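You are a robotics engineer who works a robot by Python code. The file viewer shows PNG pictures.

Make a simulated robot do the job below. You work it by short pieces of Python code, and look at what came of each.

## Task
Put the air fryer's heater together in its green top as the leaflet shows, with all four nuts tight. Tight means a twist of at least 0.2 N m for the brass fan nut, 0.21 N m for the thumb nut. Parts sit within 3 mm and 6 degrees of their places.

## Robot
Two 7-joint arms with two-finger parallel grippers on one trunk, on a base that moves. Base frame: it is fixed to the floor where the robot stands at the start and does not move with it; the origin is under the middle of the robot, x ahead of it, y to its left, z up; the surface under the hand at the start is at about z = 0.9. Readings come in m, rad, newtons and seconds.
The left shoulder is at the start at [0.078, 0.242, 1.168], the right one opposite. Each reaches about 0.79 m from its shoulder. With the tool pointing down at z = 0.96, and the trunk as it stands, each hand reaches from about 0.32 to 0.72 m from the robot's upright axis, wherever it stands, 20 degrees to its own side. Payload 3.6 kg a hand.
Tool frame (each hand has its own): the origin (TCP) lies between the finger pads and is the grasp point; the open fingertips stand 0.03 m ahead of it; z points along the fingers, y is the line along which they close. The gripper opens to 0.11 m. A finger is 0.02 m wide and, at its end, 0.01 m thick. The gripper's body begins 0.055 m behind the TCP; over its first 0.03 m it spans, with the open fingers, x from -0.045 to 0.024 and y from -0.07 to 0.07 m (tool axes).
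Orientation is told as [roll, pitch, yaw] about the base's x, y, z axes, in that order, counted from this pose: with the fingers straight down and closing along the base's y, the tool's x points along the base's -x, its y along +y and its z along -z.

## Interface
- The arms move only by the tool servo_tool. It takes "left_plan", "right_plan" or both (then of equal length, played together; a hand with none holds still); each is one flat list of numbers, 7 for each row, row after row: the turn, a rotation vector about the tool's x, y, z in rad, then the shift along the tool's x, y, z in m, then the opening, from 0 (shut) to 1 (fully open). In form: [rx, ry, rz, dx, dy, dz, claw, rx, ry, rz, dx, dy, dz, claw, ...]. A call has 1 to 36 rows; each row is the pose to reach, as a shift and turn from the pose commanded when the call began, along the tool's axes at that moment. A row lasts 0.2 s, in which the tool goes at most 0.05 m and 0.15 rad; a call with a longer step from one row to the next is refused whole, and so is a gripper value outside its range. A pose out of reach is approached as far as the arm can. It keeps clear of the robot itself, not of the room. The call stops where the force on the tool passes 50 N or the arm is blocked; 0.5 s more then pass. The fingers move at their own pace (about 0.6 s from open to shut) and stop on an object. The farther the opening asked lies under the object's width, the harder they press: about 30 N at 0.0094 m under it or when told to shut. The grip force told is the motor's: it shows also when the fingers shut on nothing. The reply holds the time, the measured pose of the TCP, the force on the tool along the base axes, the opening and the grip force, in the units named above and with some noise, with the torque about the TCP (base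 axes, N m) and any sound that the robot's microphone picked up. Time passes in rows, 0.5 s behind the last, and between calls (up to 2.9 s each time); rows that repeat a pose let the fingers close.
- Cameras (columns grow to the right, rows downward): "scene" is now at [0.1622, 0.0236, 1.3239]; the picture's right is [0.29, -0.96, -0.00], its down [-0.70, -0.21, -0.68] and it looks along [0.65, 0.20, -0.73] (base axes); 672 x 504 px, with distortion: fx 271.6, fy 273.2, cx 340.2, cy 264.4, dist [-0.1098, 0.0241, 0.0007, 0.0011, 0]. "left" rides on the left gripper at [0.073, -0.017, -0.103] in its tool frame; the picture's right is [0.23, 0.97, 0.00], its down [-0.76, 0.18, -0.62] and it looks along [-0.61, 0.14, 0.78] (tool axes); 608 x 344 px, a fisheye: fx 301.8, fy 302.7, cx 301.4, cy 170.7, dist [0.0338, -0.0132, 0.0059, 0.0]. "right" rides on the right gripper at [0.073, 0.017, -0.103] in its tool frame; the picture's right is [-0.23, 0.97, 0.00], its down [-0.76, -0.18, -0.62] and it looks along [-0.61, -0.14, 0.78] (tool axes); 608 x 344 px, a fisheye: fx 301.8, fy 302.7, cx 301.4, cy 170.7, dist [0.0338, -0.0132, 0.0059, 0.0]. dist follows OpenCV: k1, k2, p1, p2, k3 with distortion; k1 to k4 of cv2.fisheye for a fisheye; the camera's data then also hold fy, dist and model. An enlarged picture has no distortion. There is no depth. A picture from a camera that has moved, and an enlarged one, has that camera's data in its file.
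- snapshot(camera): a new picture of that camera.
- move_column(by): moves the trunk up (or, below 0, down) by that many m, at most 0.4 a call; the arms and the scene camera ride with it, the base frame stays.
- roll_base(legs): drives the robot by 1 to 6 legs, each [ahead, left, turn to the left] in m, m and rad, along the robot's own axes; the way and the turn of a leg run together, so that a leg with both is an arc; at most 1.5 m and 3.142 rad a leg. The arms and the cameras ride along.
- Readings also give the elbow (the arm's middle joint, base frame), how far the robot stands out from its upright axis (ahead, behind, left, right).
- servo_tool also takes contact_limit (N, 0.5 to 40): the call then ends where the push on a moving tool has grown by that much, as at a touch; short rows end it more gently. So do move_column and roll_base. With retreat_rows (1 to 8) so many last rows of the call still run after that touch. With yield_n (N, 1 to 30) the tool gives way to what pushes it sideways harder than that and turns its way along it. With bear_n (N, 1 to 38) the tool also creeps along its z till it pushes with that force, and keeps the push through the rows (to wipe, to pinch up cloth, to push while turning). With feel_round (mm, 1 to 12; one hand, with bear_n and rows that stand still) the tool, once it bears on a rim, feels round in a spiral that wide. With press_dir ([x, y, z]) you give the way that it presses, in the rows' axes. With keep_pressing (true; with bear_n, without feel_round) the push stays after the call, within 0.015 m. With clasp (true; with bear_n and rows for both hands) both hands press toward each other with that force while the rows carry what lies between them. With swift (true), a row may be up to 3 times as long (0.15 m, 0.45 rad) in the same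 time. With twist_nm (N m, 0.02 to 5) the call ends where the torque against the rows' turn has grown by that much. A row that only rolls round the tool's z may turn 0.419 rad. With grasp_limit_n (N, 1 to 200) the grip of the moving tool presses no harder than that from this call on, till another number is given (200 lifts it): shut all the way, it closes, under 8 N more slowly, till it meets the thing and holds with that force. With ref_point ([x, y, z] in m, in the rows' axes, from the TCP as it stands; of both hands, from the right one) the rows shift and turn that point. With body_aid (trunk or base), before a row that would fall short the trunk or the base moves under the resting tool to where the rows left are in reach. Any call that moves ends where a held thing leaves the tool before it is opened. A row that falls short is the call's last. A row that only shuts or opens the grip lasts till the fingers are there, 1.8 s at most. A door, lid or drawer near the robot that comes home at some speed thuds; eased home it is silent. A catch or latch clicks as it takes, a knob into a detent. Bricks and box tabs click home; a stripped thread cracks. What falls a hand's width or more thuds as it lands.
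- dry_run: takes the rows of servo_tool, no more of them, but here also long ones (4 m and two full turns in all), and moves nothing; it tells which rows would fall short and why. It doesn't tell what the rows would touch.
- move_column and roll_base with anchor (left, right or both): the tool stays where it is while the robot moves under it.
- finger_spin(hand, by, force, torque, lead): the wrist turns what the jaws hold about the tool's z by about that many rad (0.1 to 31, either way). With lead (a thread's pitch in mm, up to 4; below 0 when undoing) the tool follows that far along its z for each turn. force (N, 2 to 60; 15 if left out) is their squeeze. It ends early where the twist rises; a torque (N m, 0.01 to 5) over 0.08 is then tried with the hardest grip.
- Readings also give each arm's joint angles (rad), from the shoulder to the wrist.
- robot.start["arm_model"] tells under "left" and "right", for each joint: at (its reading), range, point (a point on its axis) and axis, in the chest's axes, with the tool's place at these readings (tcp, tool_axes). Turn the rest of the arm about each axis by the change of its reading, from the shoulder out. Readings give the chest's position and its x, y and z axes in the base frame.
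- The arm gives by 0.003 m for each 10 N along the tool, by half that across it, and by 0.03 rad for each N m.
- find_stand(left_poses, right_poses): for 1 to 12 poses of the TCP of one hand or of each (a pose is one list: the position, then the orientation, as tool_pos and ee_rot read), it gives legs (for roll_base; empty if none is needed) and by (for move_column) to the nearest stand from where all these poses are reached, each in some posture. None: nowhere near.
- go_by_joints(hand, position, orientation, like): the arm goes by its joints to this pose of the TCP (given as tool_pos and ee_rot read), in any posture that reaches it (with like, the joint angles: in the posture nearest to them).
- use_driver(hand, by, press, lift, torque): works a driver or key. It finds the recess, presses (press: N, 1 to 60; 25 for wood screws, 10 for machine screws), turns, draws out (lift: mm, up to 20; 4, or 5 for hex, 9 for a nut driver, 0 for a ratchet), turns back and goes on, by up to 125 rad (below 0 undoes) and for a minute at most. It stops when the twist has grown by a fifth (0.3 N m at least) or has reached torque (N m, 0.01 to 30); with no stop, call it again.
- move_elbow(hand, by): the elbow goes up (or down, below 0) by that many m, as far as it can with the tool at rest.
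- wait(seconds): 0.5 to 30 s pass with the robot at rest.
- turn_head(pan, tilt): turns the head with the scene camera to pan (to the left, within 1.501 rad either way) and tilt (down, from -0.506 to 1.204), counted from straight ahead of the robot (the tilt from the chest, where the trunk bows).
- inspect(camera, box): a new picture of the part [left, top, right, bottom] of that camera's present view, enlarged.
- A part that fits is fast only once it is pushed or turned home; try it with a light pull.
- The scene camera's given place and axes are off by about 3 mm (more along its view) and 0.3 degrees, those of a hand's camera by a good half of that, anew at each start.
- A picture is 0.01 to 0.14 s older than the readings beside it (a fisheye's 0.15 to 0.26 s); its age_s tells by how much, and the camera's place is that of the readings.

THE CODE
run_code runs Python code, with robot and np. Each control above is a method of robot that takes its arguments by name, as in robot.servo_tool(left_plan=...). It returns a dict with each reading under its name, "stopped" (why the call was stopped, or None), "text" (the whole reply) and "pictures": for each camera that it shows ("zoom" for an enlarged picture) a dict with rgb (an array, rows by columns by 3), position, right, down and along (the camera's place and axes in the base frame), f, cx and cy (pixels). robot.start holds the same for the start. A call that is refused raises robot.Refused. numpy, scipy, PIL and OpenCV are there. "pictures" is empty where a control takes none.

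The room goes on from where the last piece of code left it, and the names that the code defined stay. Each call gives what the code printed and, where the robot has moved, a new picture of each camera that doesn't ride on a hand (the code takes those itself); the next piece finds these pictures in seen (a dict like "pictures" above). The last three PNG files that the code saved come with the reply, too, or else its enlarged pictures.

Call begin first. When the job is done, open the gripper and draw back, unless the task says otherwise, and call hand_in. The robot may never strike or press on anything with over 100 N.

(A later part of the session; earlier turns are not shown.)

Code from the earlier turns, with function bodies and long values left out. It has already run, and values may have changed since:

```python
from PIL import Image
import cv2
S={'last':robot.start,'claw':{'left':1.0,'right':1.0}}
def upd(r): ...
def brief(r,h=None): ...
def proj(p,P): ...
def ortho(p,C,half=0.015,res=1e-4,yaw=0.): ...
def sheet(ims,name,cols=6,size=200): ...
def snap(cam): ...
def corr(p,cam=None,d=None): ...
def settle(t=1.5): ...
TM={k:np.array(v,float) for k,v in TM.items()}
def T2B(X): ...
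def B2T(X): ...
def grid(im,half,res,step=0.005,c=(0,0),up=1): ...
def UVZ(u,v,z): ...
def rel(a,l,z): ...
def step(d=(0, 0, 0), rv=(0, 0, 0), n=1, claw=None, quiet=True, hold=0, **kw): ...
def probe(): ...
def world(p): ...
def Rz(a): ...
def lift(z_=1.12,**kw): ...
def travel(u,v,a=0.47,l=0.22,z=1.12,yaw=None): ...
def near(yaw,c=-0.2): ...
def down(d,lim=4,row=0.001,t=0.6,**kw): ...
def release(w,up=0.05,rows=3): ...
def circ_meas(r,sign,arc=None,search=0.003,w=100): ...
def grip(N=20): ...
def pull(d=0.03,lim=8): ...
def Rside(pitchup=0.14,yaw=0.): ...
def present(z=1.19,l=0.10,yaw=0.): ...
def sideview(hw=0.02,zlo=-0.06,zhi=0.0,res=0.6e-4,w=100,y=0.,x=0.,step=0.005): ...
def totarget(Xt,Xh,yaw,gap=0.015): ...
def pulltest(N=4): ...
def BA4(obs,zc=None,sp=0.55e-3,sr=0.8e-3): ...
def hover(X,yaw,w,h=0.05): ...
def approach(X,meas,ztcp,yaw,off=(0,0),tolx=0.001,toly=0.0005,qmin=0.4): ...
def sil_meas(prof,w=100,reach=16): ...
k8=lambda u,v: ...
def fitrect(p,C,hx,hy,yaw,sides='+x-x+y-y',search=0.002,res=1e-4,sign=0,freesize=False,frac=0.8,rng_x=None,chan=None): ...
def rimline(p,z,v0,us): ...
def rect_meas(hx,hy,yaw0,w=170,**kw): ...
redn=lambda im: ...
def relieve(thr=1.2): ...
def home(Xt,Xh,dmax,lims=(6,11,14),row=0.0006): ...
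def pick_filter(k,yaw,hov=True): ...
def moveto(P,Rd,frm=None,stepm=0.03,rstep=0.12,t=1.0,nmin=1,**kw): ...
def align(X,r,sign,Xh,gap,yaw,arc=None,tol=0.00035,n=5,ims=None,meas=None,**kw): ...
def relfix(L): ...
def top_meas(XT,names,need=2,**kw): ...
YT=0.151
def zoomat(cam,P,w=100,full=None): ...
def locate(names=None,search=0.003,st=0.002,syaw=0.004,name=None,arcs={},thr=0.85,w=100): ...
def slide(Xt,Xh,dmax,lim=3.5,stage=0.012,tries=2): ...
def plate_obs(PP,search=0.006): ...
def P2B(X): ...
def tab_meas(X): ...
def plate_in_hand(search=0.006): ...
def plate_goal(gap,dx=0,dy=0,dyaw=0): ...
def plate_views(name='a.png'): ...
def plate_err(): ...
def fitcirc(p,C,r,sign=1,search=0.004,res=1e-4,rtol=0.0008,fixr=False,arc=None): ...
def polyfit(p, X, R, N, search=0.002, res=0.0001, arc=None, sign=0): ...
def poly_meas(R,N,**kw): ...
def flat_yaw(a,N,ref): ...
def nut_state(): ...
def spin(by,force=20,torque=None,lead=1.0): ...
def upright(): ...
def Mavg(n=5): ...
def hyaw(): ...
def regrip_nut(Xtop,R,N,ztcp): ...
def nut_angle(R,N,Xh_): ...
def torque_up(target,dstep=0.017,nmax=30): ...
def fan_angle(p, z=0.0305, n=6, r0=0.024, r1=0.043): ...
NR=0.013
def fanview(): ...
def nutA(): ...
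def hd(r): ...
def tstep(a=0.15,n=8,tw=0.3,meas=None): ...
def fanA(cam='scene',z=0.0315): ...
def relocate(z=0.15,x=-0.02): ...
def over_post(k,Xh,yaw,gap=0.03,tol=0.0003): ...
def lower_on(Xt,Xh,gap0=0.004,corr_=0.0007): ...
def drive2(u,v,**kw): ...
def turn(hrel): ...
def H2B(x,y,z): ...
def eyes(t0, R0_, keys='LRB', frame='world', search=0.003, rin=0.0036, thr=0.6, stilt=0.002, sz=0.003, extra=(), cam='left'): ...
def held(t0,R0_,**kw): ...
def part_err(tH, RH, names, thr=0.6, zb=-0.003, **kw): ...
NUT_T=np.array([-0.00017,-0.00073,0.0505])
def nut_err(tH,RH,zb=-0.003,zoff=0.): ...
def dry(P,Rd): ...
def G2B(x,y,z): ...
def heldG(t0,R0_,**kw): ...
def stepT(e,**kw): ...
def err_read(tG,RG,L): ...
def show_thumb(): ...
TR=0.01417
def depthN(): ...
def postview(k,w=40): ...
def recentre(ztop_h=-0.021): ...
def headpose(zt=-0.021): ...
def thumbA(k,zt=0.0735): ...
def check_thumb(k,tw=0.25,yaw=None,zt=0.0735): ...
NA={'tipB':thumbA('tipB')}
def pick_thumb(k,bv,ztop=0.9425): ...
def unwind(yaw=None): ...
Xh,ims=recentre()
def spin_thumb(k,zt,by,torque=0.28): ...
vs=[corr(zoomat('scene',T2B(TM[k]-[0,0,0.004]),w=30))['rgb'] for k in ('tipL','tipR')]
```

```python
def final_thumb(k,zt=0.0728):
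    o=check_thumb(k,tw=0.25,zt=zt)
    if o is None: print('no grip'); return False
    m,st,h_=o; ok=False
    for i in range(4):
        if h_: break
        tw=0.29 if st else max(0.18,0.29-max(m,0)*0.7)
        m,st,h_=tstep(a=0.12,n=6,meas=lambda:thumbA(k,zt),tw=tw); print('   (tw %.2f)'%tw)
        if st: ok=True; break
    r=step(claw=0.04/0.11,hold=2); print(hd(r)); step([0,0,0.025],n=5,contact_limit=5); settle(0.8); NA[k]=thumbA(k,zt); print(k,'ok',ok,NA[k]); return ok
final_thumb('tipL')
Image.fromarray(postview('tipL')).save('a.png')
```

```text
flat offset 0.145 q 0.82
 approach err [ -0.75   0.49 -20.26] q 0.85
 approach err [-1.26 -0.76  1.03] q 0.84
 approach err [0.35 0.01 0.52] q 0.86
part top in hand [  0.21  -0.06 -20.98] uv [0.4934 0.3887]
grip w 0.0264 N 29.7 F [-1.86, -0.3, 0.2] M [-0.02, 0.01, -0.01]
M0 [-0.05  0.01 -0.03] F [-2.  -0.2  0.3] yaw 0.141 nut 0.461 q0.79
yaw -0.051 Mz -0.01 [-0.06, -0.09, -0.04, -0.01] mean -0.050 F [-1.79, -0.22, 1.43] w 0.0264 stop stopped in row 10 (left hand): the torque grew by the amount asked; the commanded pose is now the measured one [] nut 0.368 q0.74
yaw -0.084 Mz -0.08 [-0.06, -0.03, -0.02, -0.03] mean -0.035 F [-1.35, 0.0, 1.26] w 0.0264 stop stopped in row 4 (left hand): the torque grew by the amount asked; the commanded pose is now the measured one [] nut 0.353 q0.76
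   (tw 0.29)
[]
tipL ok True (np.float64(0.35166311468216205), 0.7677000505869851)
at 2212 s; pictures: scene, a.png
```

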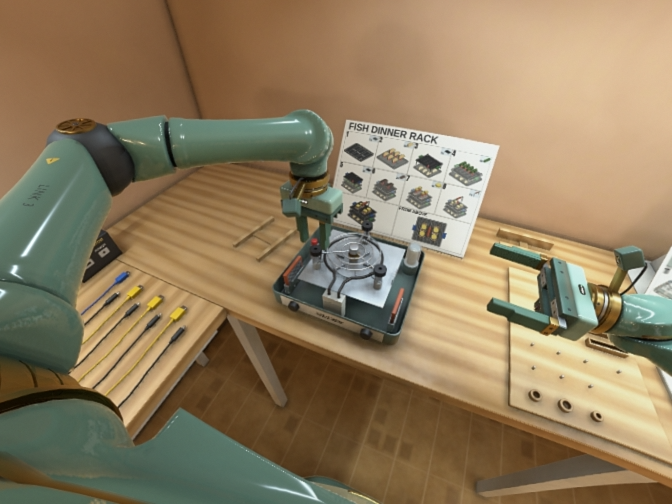

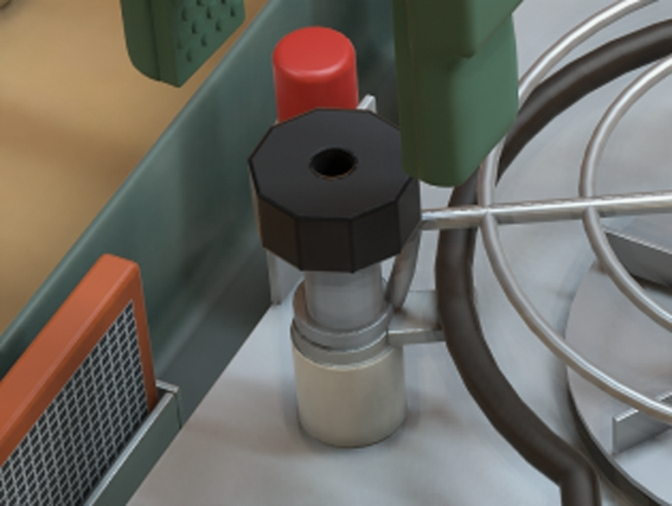

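```python
lift(1.12); travel(0.03,0.07,z=1.12,yaw=YT)
moveto(T2B(np.r_[TM['tipR'][:2],0.125]),Rz(YT),t=0.3)
okR=final_thumb('tipR'); vR=postview('tipR')
lift(1.12); travel(0.07,0.10,z=1.12,yaw=YT)
moveto(T2B(np.r_[TM['tipB'][:2],0.125]),Rz(YT),t=0.3)
okB=final_thumb('tipB'); vB=postview('tipB')
sheet([vR,vB],'a.png',size=600,cols=2)
```

```text
drive -> [0.0267 0.0689] 0.159 stands out [0.528, 0.284, 0.513, 0.546]
left pos [0.4462, 0.3661, 1.1205] rot [0.002, 0.001, 0.147] F [-1.1, -0.4, 0.1] M [-0.02, 0.0, -0.02] w 0.04 gf 0.0
Traceback (most recent call last):
  File "code200", line 3, in <module>
    moveto(T2B(np.r_[TM['tipR'][:2],0.125]),Rz(YT),t=0.3)
    ~~~~~~^^^^^^^^^^^^^^^^^^^^^^^^^^^^^^^^^^^^^^^^^^^^^^^
  File "code77", line 10, in moveto
    if t: r=settle(t)
            ~~~~~~^^^
  File "code24", line 2, in settle
    def settle(t=1.5): return upd(robot.wait(seconds=t))
                                  ~~~~~~~~~~^^^^^^^^^^^
Refused: 0.3 is not a number from 0.5 to 30
at 2217 s; pictures: scene
```

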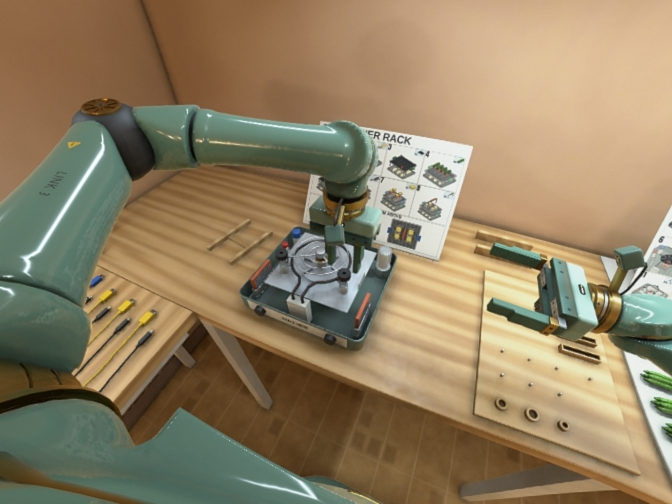

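```python
settle(0.5)
okR=final_thumb('tipR'); vR=postview('tipR')
lift(1.12); travel(0.07,0.10,z=1.12,yaw=YT)
moveto(T2B(np.r_[TM['tipB'][:2],0.125]),Rz(YT),t=0.5)
okB=final_thumb('tipB'); vB=postview('tipB')
sheet([vR,vB],'a.png',size=600,cols=2)
```

```text
flat offset 0.05 q 0.83
 approach err [  0.28   0.75 -20.88] q 0.84
 approach err [-0.24  1.2  -0.29] q 0.84
 approach err [ 0.17 -0.16  0.16] q 0.84
part top in hand [  0.21  -0.22 -21.34] uv [0.4939 0.2419]
grip w 0.0262 N 29.9 F [-0.33, 0.29, 0.2] M [-0.05, 0.07, 0.01]
M0 [-0.057  0.033  0.02 ] F [-0.4  0.   0. ] yaw 0.047 nut 0.362 q0.77
yaw -0.146 Mz 0.18 [0.09, 0.07, 0.05, 0.06] mean 0.068 F [-2.24, -0.21, 0.07] w 0.0262 stop None [] nut 0.273 q0.76
yaw -0.219 Mz -0.05 [-0.05, -0.01, -0.07, -0.04] mean -0.043 F [0.73, 1.71, 0.28] w 0.0262 stop stopped in row 5 (left hand): the torque grew by the amount asked; the commanded pose is now the measured one [] nut 0.226 q0.80
   (tw 0.24)
[]
tipR ok True (np.float64(0.2236611424685845), 0.8103576563459561)
drive -> [0.0706 0.1007] 0.159 stands out [0.527, 0.322, 0.512, 0.547]
left pos [0.4852, 0.3982, 1.1197] rot [0.003, -0.004, 0.154] F [0.8, -0.1, 0.2] M [-0.02, -0.02, -0.02] w 0.0405 gf 0.2
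flat offset -0.19 q 0.87
 approach err [  0.06  -1.41 -19.55] q 0.86
 approach err [ 0.44  1.14 -0.76] q 0.86
 approach err [0.02 0.75 0.19] q 0.87
 approach err [ 0.16 -0.12 -0.55] q 0.87
part top in hand [  0.15  -0.12 -22.05] uv [0.6206 0.3162]
grip w 0.0261 N 30.2 F [-0.45, -0.05, 0.56] M [0.01, -0.02, 0.0]
M0 [ 0.017  0.01  -0.017] F [-0.5  0.   0.3] yaw -0.187 nut 0.126 q0.82
yaw -0.302 Mz 0.01 [0.03, 0.01, 0.01, 0.02] mean 0.018 F [2.62, -1.69, 0.2] w 0.0261 stop stopped in row 7 (left hand): the torque grew by the amount asked; the commanded pose is now the measured one [] nut 0.118 q0.81
yaw -0.323 Mz -0.05 [-0.04, -0.05, -0.04, 0.0] mean -0.033 F [0.08, -2.37, 1.0] w 0.0261 stop stopped in row 3 (left hand): the torque grew by the amount asked; the commanded pose is now the measured one [] nut 0.122 q0.83
   (tw 0.29)
[]
tipB ok True (np.float64(0.12155577122980246), 0.8426643123434926)
at 2272 s; pictures: scene, a.png
```

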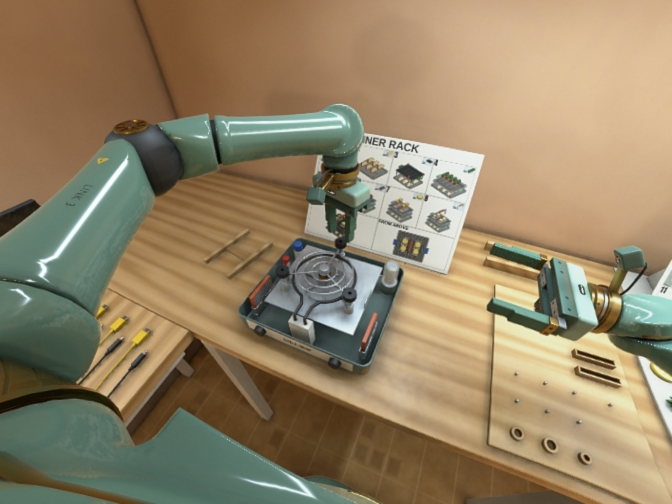

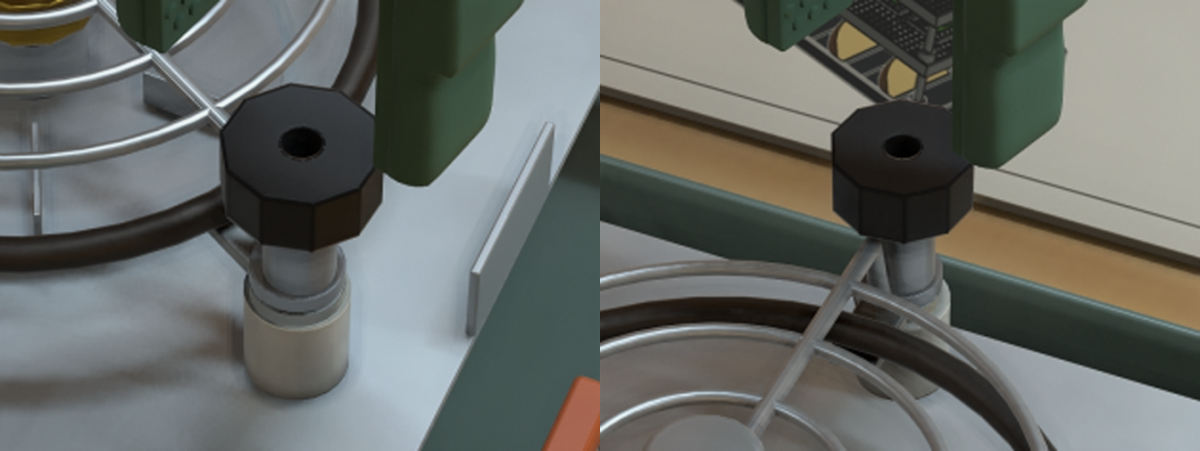

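```python
lift(1.12); travel(0.01,0.07,z=1.12,yaw=YT)
moveto(T2B(np.r_[TM['tipR'][:2],0.125]),Rz(YT),t=0.5)
okR=final_thumb('tipR'); vR=postview('tipR')
lift(1.12); moveto(T2B(np.r_[TM['tipL'][:2],0.17]),Rz(YT),t=0); moveto(T2B(np.r_[TM['tipL'][:2],0.125]),Rz(YT),t=0.5)
okL=final_thumb('tipL'); vL=postview('tipL')
sheet([vL,vR],'a.png',size=600,cols=2)
```

```text
drive -> [0.0118 0.0703] 0.157 stands out [0.53, 0.283, 0.514, 0.546]
left pos [0.4333, 0.3624, 1.1175] rot [-0.001, 0.003, 0.156] F [1.1, 0.4, -0.4] M [-0.01, 0.0, -0.03] w 0.0404 gf 0.2
flat offset -0.091 q 0.87
 approach err [  1.3   -0.12 -20.8 ] q 0.83
 approach err [ 0.36 -0.87 -0.31] q 0.84
 approach err [-0.32 -0.5   0.54] q 0.84
 approach err [-0.35 -0.54  0.54] q 0.86
 approach err [ 0.35  0.3  -0.32] q 0.85
part top in hand [  0.34   0.18 -21.82] uv [0.4933 0.2417]
grip w 0.0263 N 30.2 F [0.94, 2.41, 1.59] M [0.05, -0.06, 0.01]
M0 [ 0.01  -0.023  0.003] F [1.  2.5 1.4] yaw -0.090 nut 0.227 q0.77
yaw -0.203 Mz -0.07 [-0.06, -0.03, -0.06, -0.03] mean -0.045 F [-1.54, 0.47, 1.03] w 0.0263 stop stopped in row 7 (left hand): the torque grew by the amount asked; the commanded pose is now the measured one [] nut 0.228 q0.76
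yaw -0.220 Mz -0.04 [-0.03, -0.01, -0.05, -0.08] mean -0.042 F [-1.05, -0.18, 0.99] w 0.0263 stop stopped in row 3 (left hand): the torque grew by the amount asked; the commanded pose is now the measured one [] nut 0.239 q0.80
   (tw 0.29)
[]
tipR ok True (np.float64(0.2310320083666029), 0.8375052567493609)
flat offset 0.037 q 0.82
 approach err [ -0.15   0.38 -20.3 ] q 0.79
 approach err [ 0.69  0.21 -1.18] q 0.82
part top in hand [  0.76   0.17 -22.68] uv [0.4938 0.3893]
grip w 0.0263 N 29.9 F [0.69, 2.44, 1.59] M [0.03, -0.04, -0.02]
M0 [ 0.033 -0.017 -0.043] F [0.9 2.5 1.5] yaw 0.042 nut 0.355 q0.76
yaw -0.103 Mz 0.01 [-0.02, -0.08, 0.0, -0.02] mean -0.030 F [0.32, -2.87, 0.97] w 0.0263 stop stopped in row 9 (left hand): the torque grew by the amount asked; the commanded pose is now the measured one [] nut 0.320 q0.77
yaw -0.132 Mz -0.05 [-0.05, -0.05, -0.03, -0.01] mean -0.035 F [-1.43, -0.32, 1.15] w 0.0263 stop stopped in row 3 (left hand): the torque grew by the amount asked; the commanded pose is now the measured one [] nut 0.308 q0.74
   (tw 0.29)
[]
tipL ok True (np.float64(0.30747555294279383), 0.7933934748736284)
at 2328 s; pictures: scene, a.png
```

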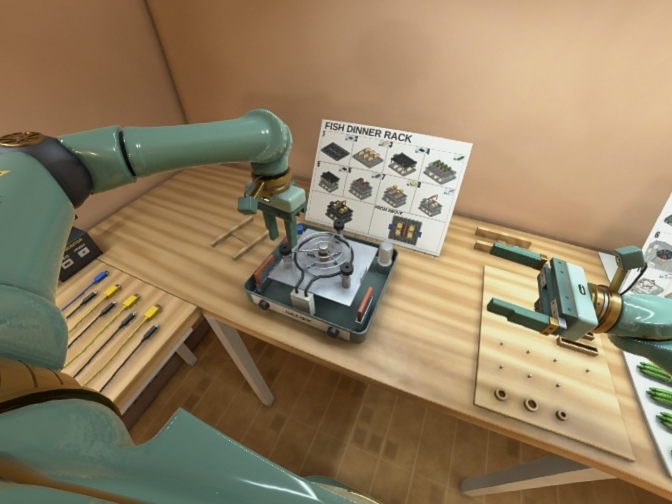

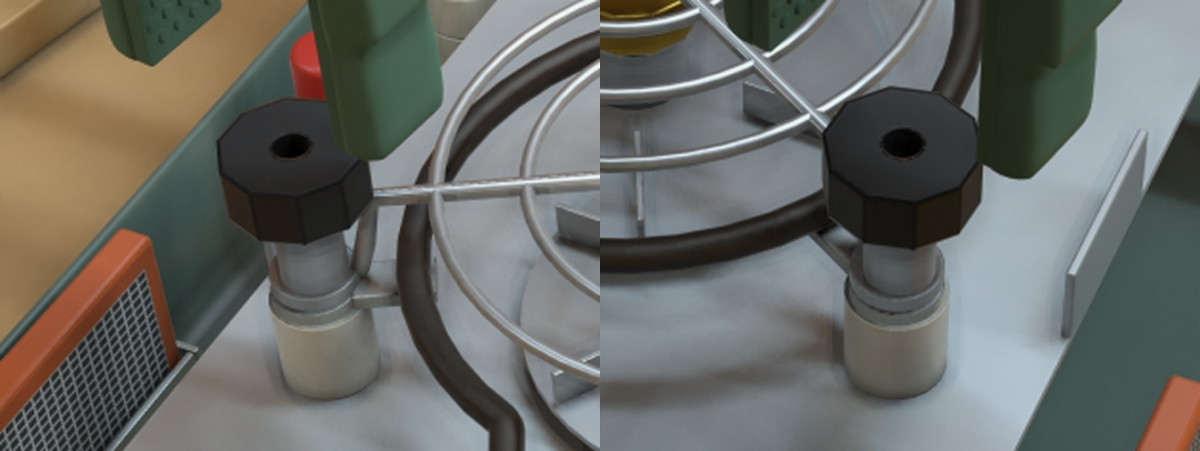

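```python
k='tipL'; zt=0.0728
o=check_thumb(k,tw=0.31,zt=zt)
m,st,h_=o
if not h_:
    m,st,h_=tstep(a=0.08,n=4,meas=lambda:thumbA(k,zt),tw=0.30 if st else 0.24)
r=step(claw=0.04/0.11,hold=2); print(hd(r)); step([0,0,0.025],n=5,contact_limit=5); settle(0.8); NA[k]=thumbA(k,zt); print(NA[k])
Image.fromarray(postview('tipL')).save('a.png')
```

```text
flat offset -0.005 q 0.82
 approach err [  1.5   -0.19 -19.83] q 0.82
 approach err [-0.56 -0.78 -0.07] q 0.79
 approach err [-0.56 -0.71 -0.07] q 0.81
 approach err [-0.13 -0.39  0.43] q 0.81
part top in hand [ -0.19  -0.38 -21.07] uv [0.493  0.3883]
grip w 0.0262 N 30.1 F [0.6, 0.28, 0.18] M [-0.01, 0.0, 0.02]
M0 [ 0.04 -0.01  0.05] F [ 0.3 -0.1 -0. ] yaw -0.008 nut 0.306 q0.79
yaw -0.162 Mz -0.04 [-0.01, -0.05, -0.02, 0.0] mean -0.020 F [-1.48, 0.18, 1.05] w 0.0263 stop stopped in row 9 (left hand): the torque grew by the amount asked; the commanded pose is now the measured one [] nut 0.298 q0.73
yaw -0.164 Mz -0.08 [-0.06, -0.02, -0.02, 0.0] mean -0.025 F [1.18, 1.3, -0.22] w 0.0263 stop stopped in row 3 (left hand): the torque grew by the amount asked; the commanded pose is now the measured one [] nut 0.311 q0.78
[]
(np.float64(0.3116413220738733), 0.7815159503832012)
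at 2354 s; pictures: scene, a.png
```

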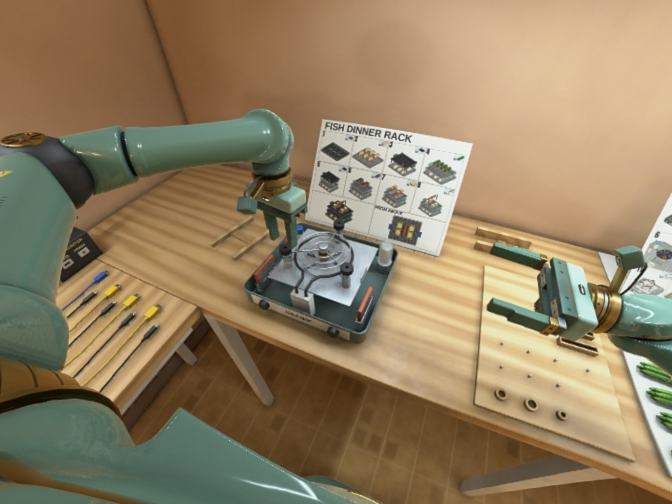

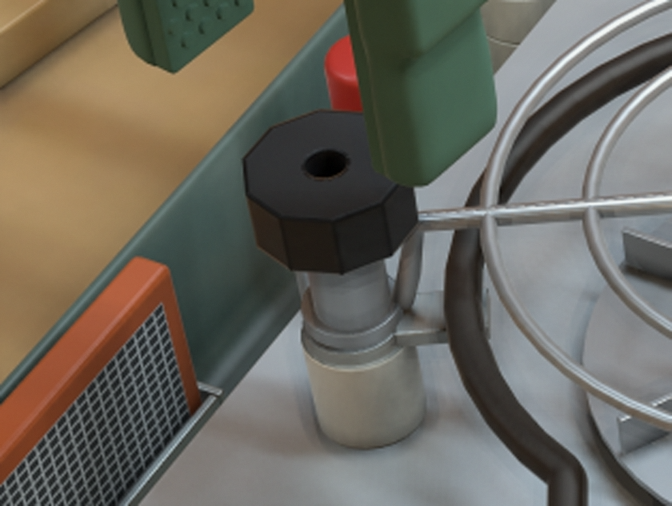

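```python
lift(1.13); moveto(T2B([-0.085,0,0.25]),Rz(YT),t=1.5,claw=1.0)
z=world(corr(zoomat('left',T2B([-0.01,0,0.02]),w=270))); Image.fromarray(grid(ortho(z,T2B([0,0,0.035]),0.16,3.2e-4,yaw=YT),0.16,3.2e-4,step=0.02)).save('a.png')
a2,i3=fanA('left',0.0345)
s=corr(zoomat('scene',T2B([0,0,0.045]),w=26)); f=polyfit(s,T2B(NUT_T),NR,12,search=0.003,arc=lambda e:(e@[np.cos(YT),np.sin(YT)])<0.1); print('brass nut angle (scene)',(f['a']-YT+0.26)%(np.pi/6)-0.26,f['score'])
z2=world(corr(zoomat('left',T2B([0,0,0.045]),w=100))); f2=polyfit(z2,T2B(NUT_T),NR,12,search=0.002,arc=lambda e:(e@[np.cos(YT),np.sin(YT)])<0.1); print('brass nut angle (left)',(f2['a']-YT+0.26)%(np.pi/6)-0.26,f2['score'],B2T(f2['X']))
sheet([i3,f['vis'],f2['vis']],'b.png',size=480,cols=3)
moveto(rel(0.40,0.33,1.22),Rz(YT),t=1)
s=corr(zoomat('scene',T2B([-0.01,0,0.02]),w=170)); Image.fromarray(cv2.resize(s['rgb'],None,fx=2,fy=2,interpolation=cv2.INTER_CUBIC)).save('c.png')
```

```text
fan left angle 27.5 score 0.57 centre [-0.0024 -0.0012]
brass nut angle (scene) -0.02886154538431207 0.8165239960962944
brass nut angle (left) -0.038351746921213514 0.7945268122490696 [-1.87286573e-05 -9.03641681e-04  5.05000000e-02]
at 2360 s; pictures: scene, a.png, b.png, c.png
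```

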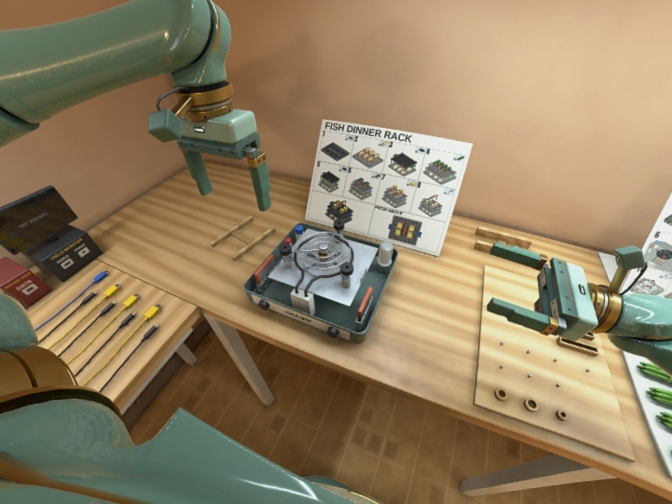

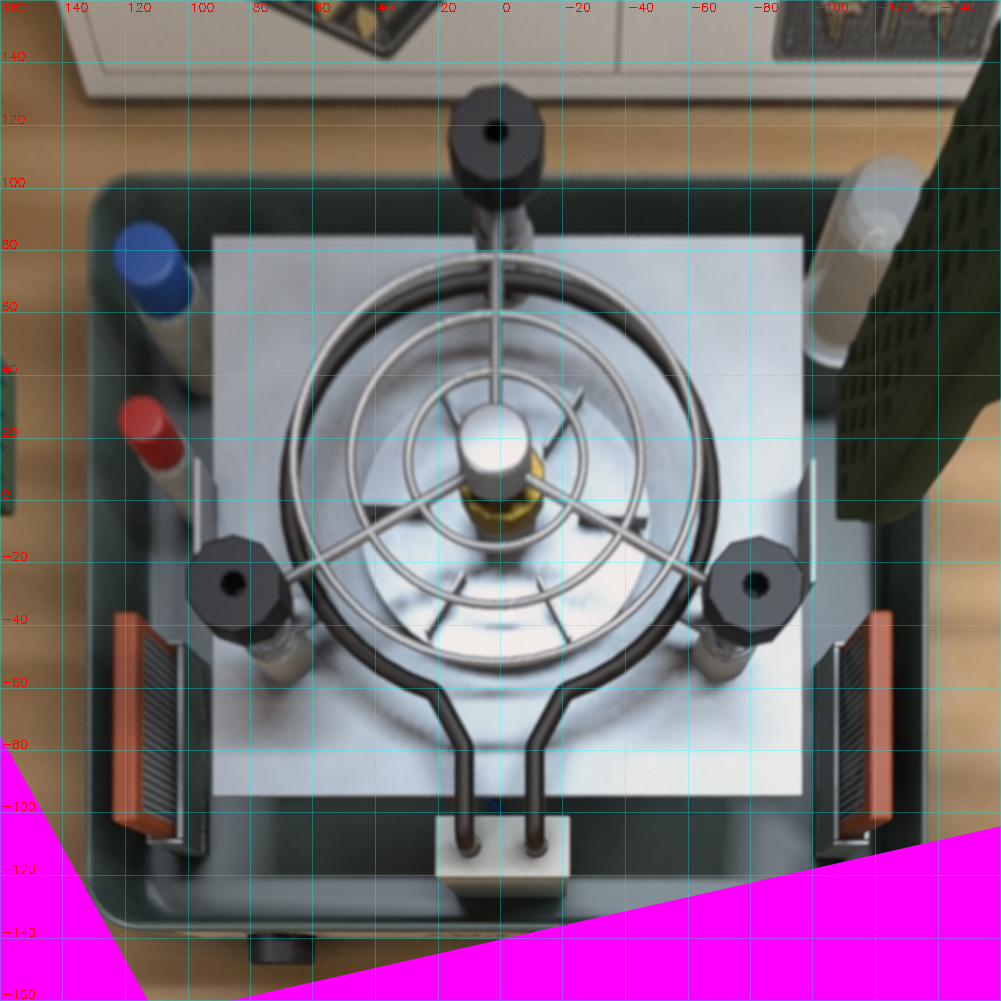

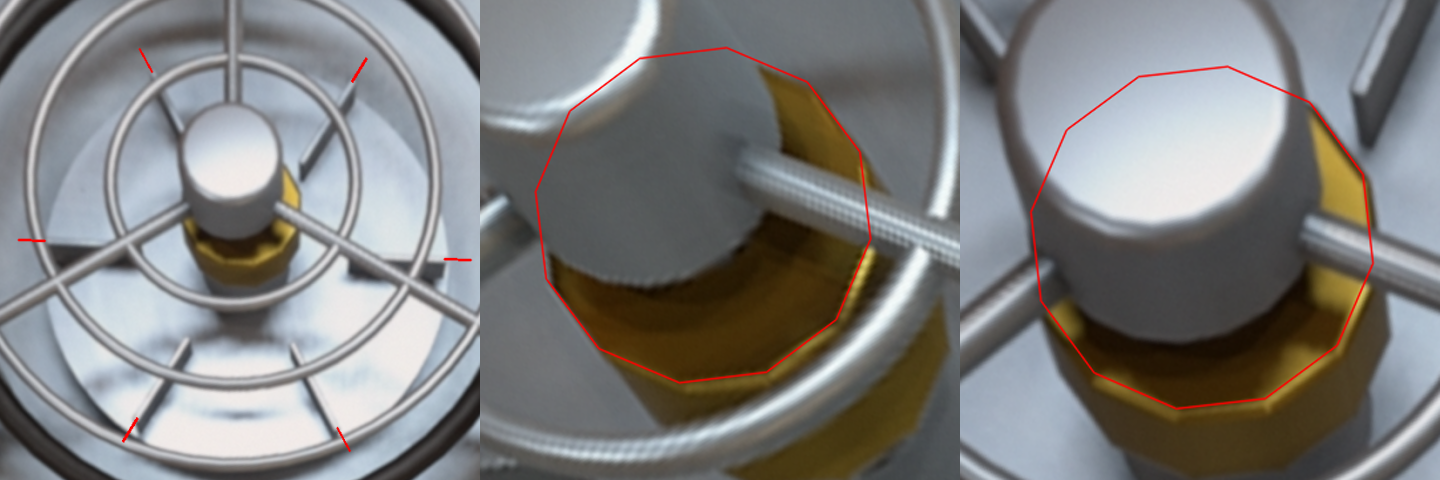

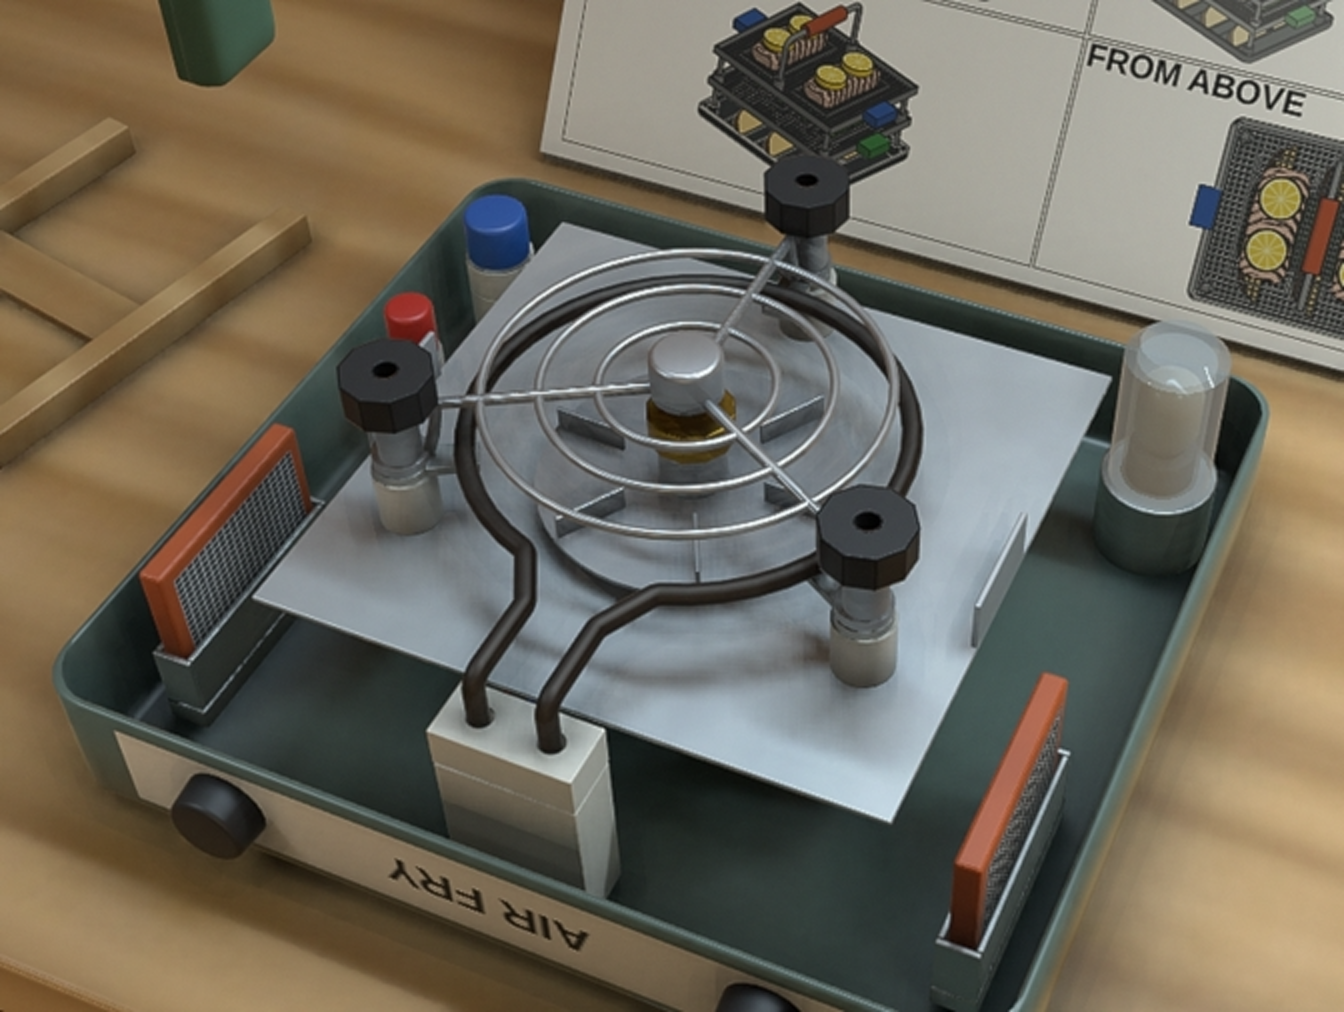

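```python
moveto(rel(0.42,0.25,1.2),Rz(YT),t=0)
drive2(-0.08,-0.12); upd(robot.turn_head(pan=-0.45,tilt=0.6)); settle(0.8)
s=corr(snap('scene'),'scene')
P=UVZ(0.77,-0.82,0.95); print(proj(s,P))
z=corr(zoomat('scene',P,w=90)); Image.fromarray(cv2.resize(z['rgb'],None,fx=1.6,fy=1.6,interpolation=cv2.INTER_CUBIC)).save('a.png')
brief(S['last'])
```

```text
drive -> [-0.0785 -0.1184] 0.011 dist 0.211 took 1.8 None []
[[416.68900715 233.22141898]]
left pos [0.3142, 0.1842, 1.201] rot [-0.001, -0.002, 0.149] F [0.2, -0.3, 0.9] M [-0.02, 0.0, -0.02] w 0.1101 gf 0.1
right pos [0.4083, -0.1583, 1.1293] rot [3.132, 1.522, 1.717] F [-0.3, 0.4, 0.4] M [-0.01, 0.02, 0.01] w 0.11 gf 0.0
at 2365 s; pictures: scene, a.png
```

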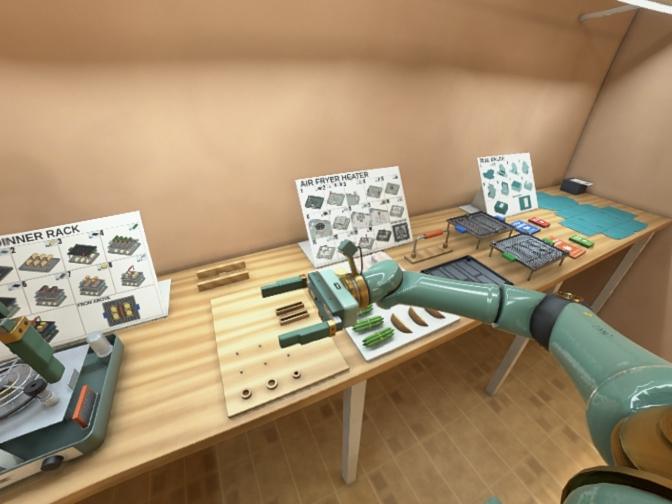

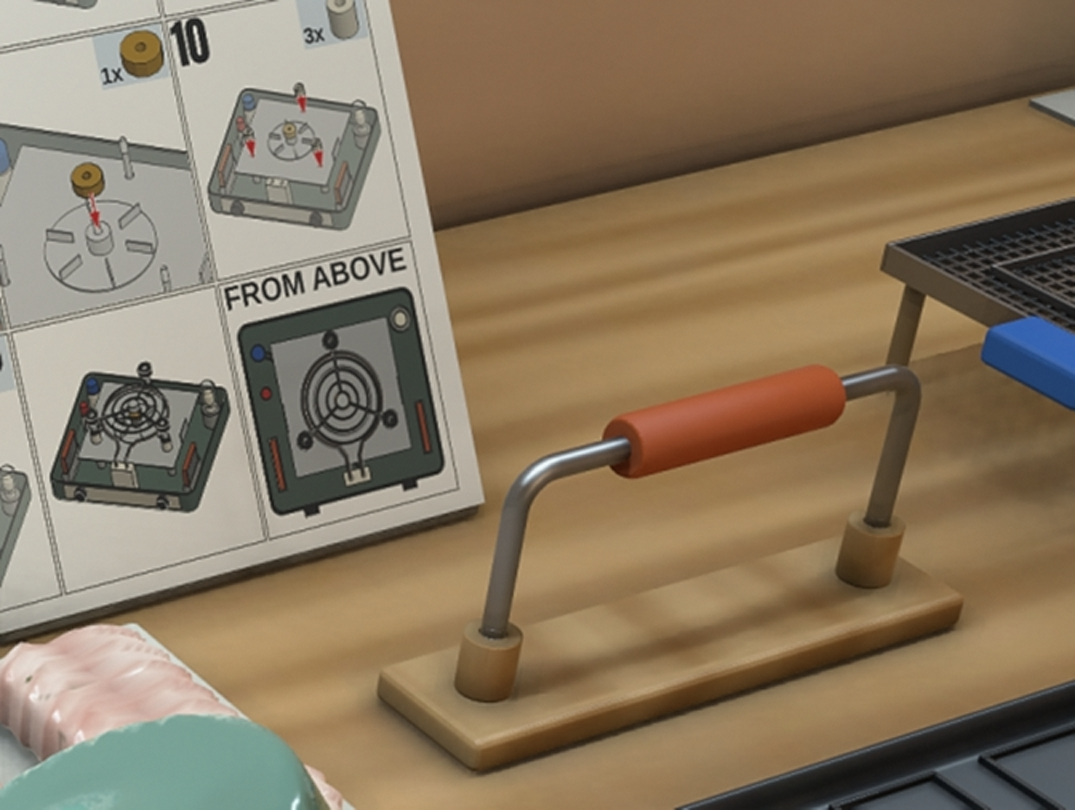

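```python
moveto(rel(0.42,0.14,1.22),Rz(YT),t=0)
upd(robot.turn_head(pan=0.55,tilt=0.7)); r=settle(3); brief(r)
s=corr(zoomat('scene',T2B([-0.01,0,0.02]),w=150)); Image.fromarray(cv2.resize(s['rgb'],None,fx=1.6,fy=1.6,interpolation=cv2.INTER_CUBIC)).save('a.png')
```

```text
left pos [0.3305, 0.077, 1.2213] rot [-0.003, -0.003, 0.152] F [-0.2, 0.1, 0.9] M [-0.01, -0.02, -0.02] w 0.1101 gf 0.2
right pos [0.4083, -0.1583, 1.1292] rot [3.135, 1.522, 1.717] F [0.3, 0.7, 0.7] M [-0.01, -0.01, -0.01] w 0.11 gf 0.0
at 2371 s; pictures: scene, a.png
```

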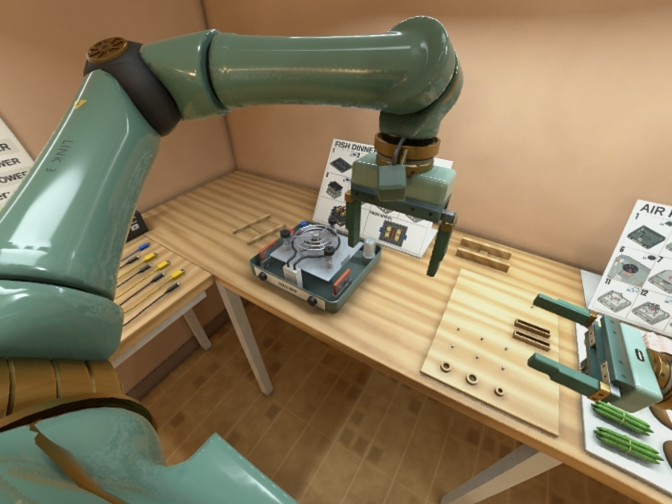

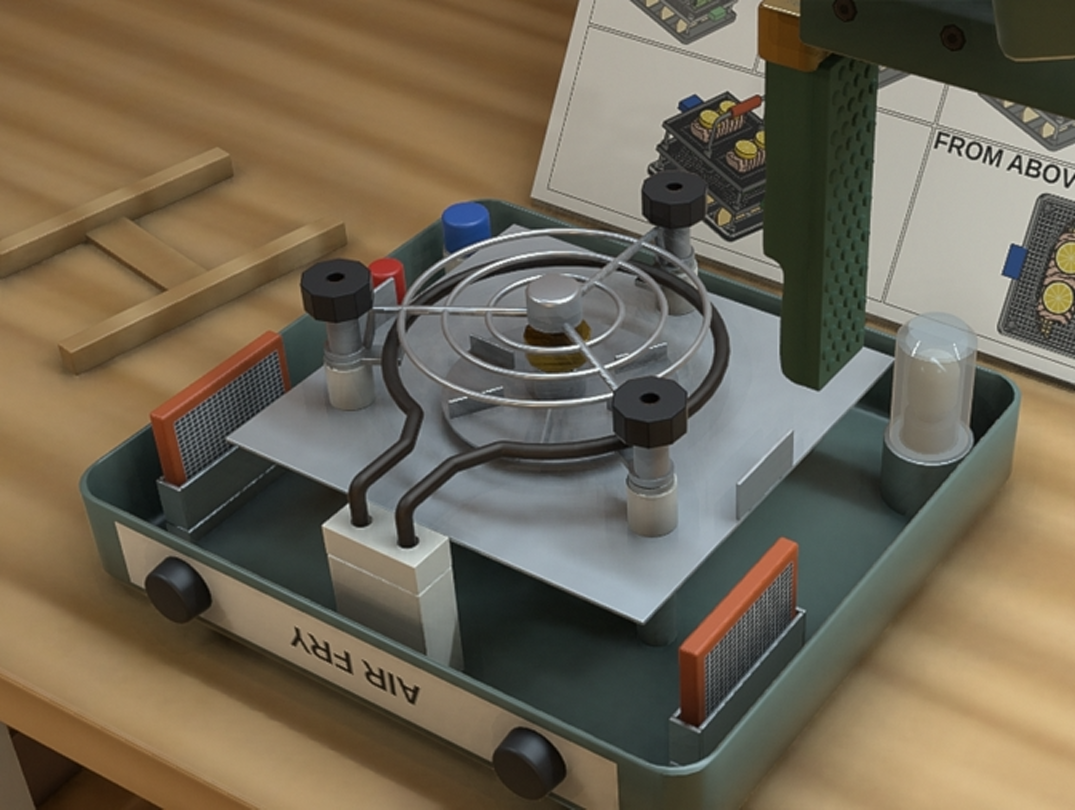

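Request:
hand_in()

```text
Handed in.
```

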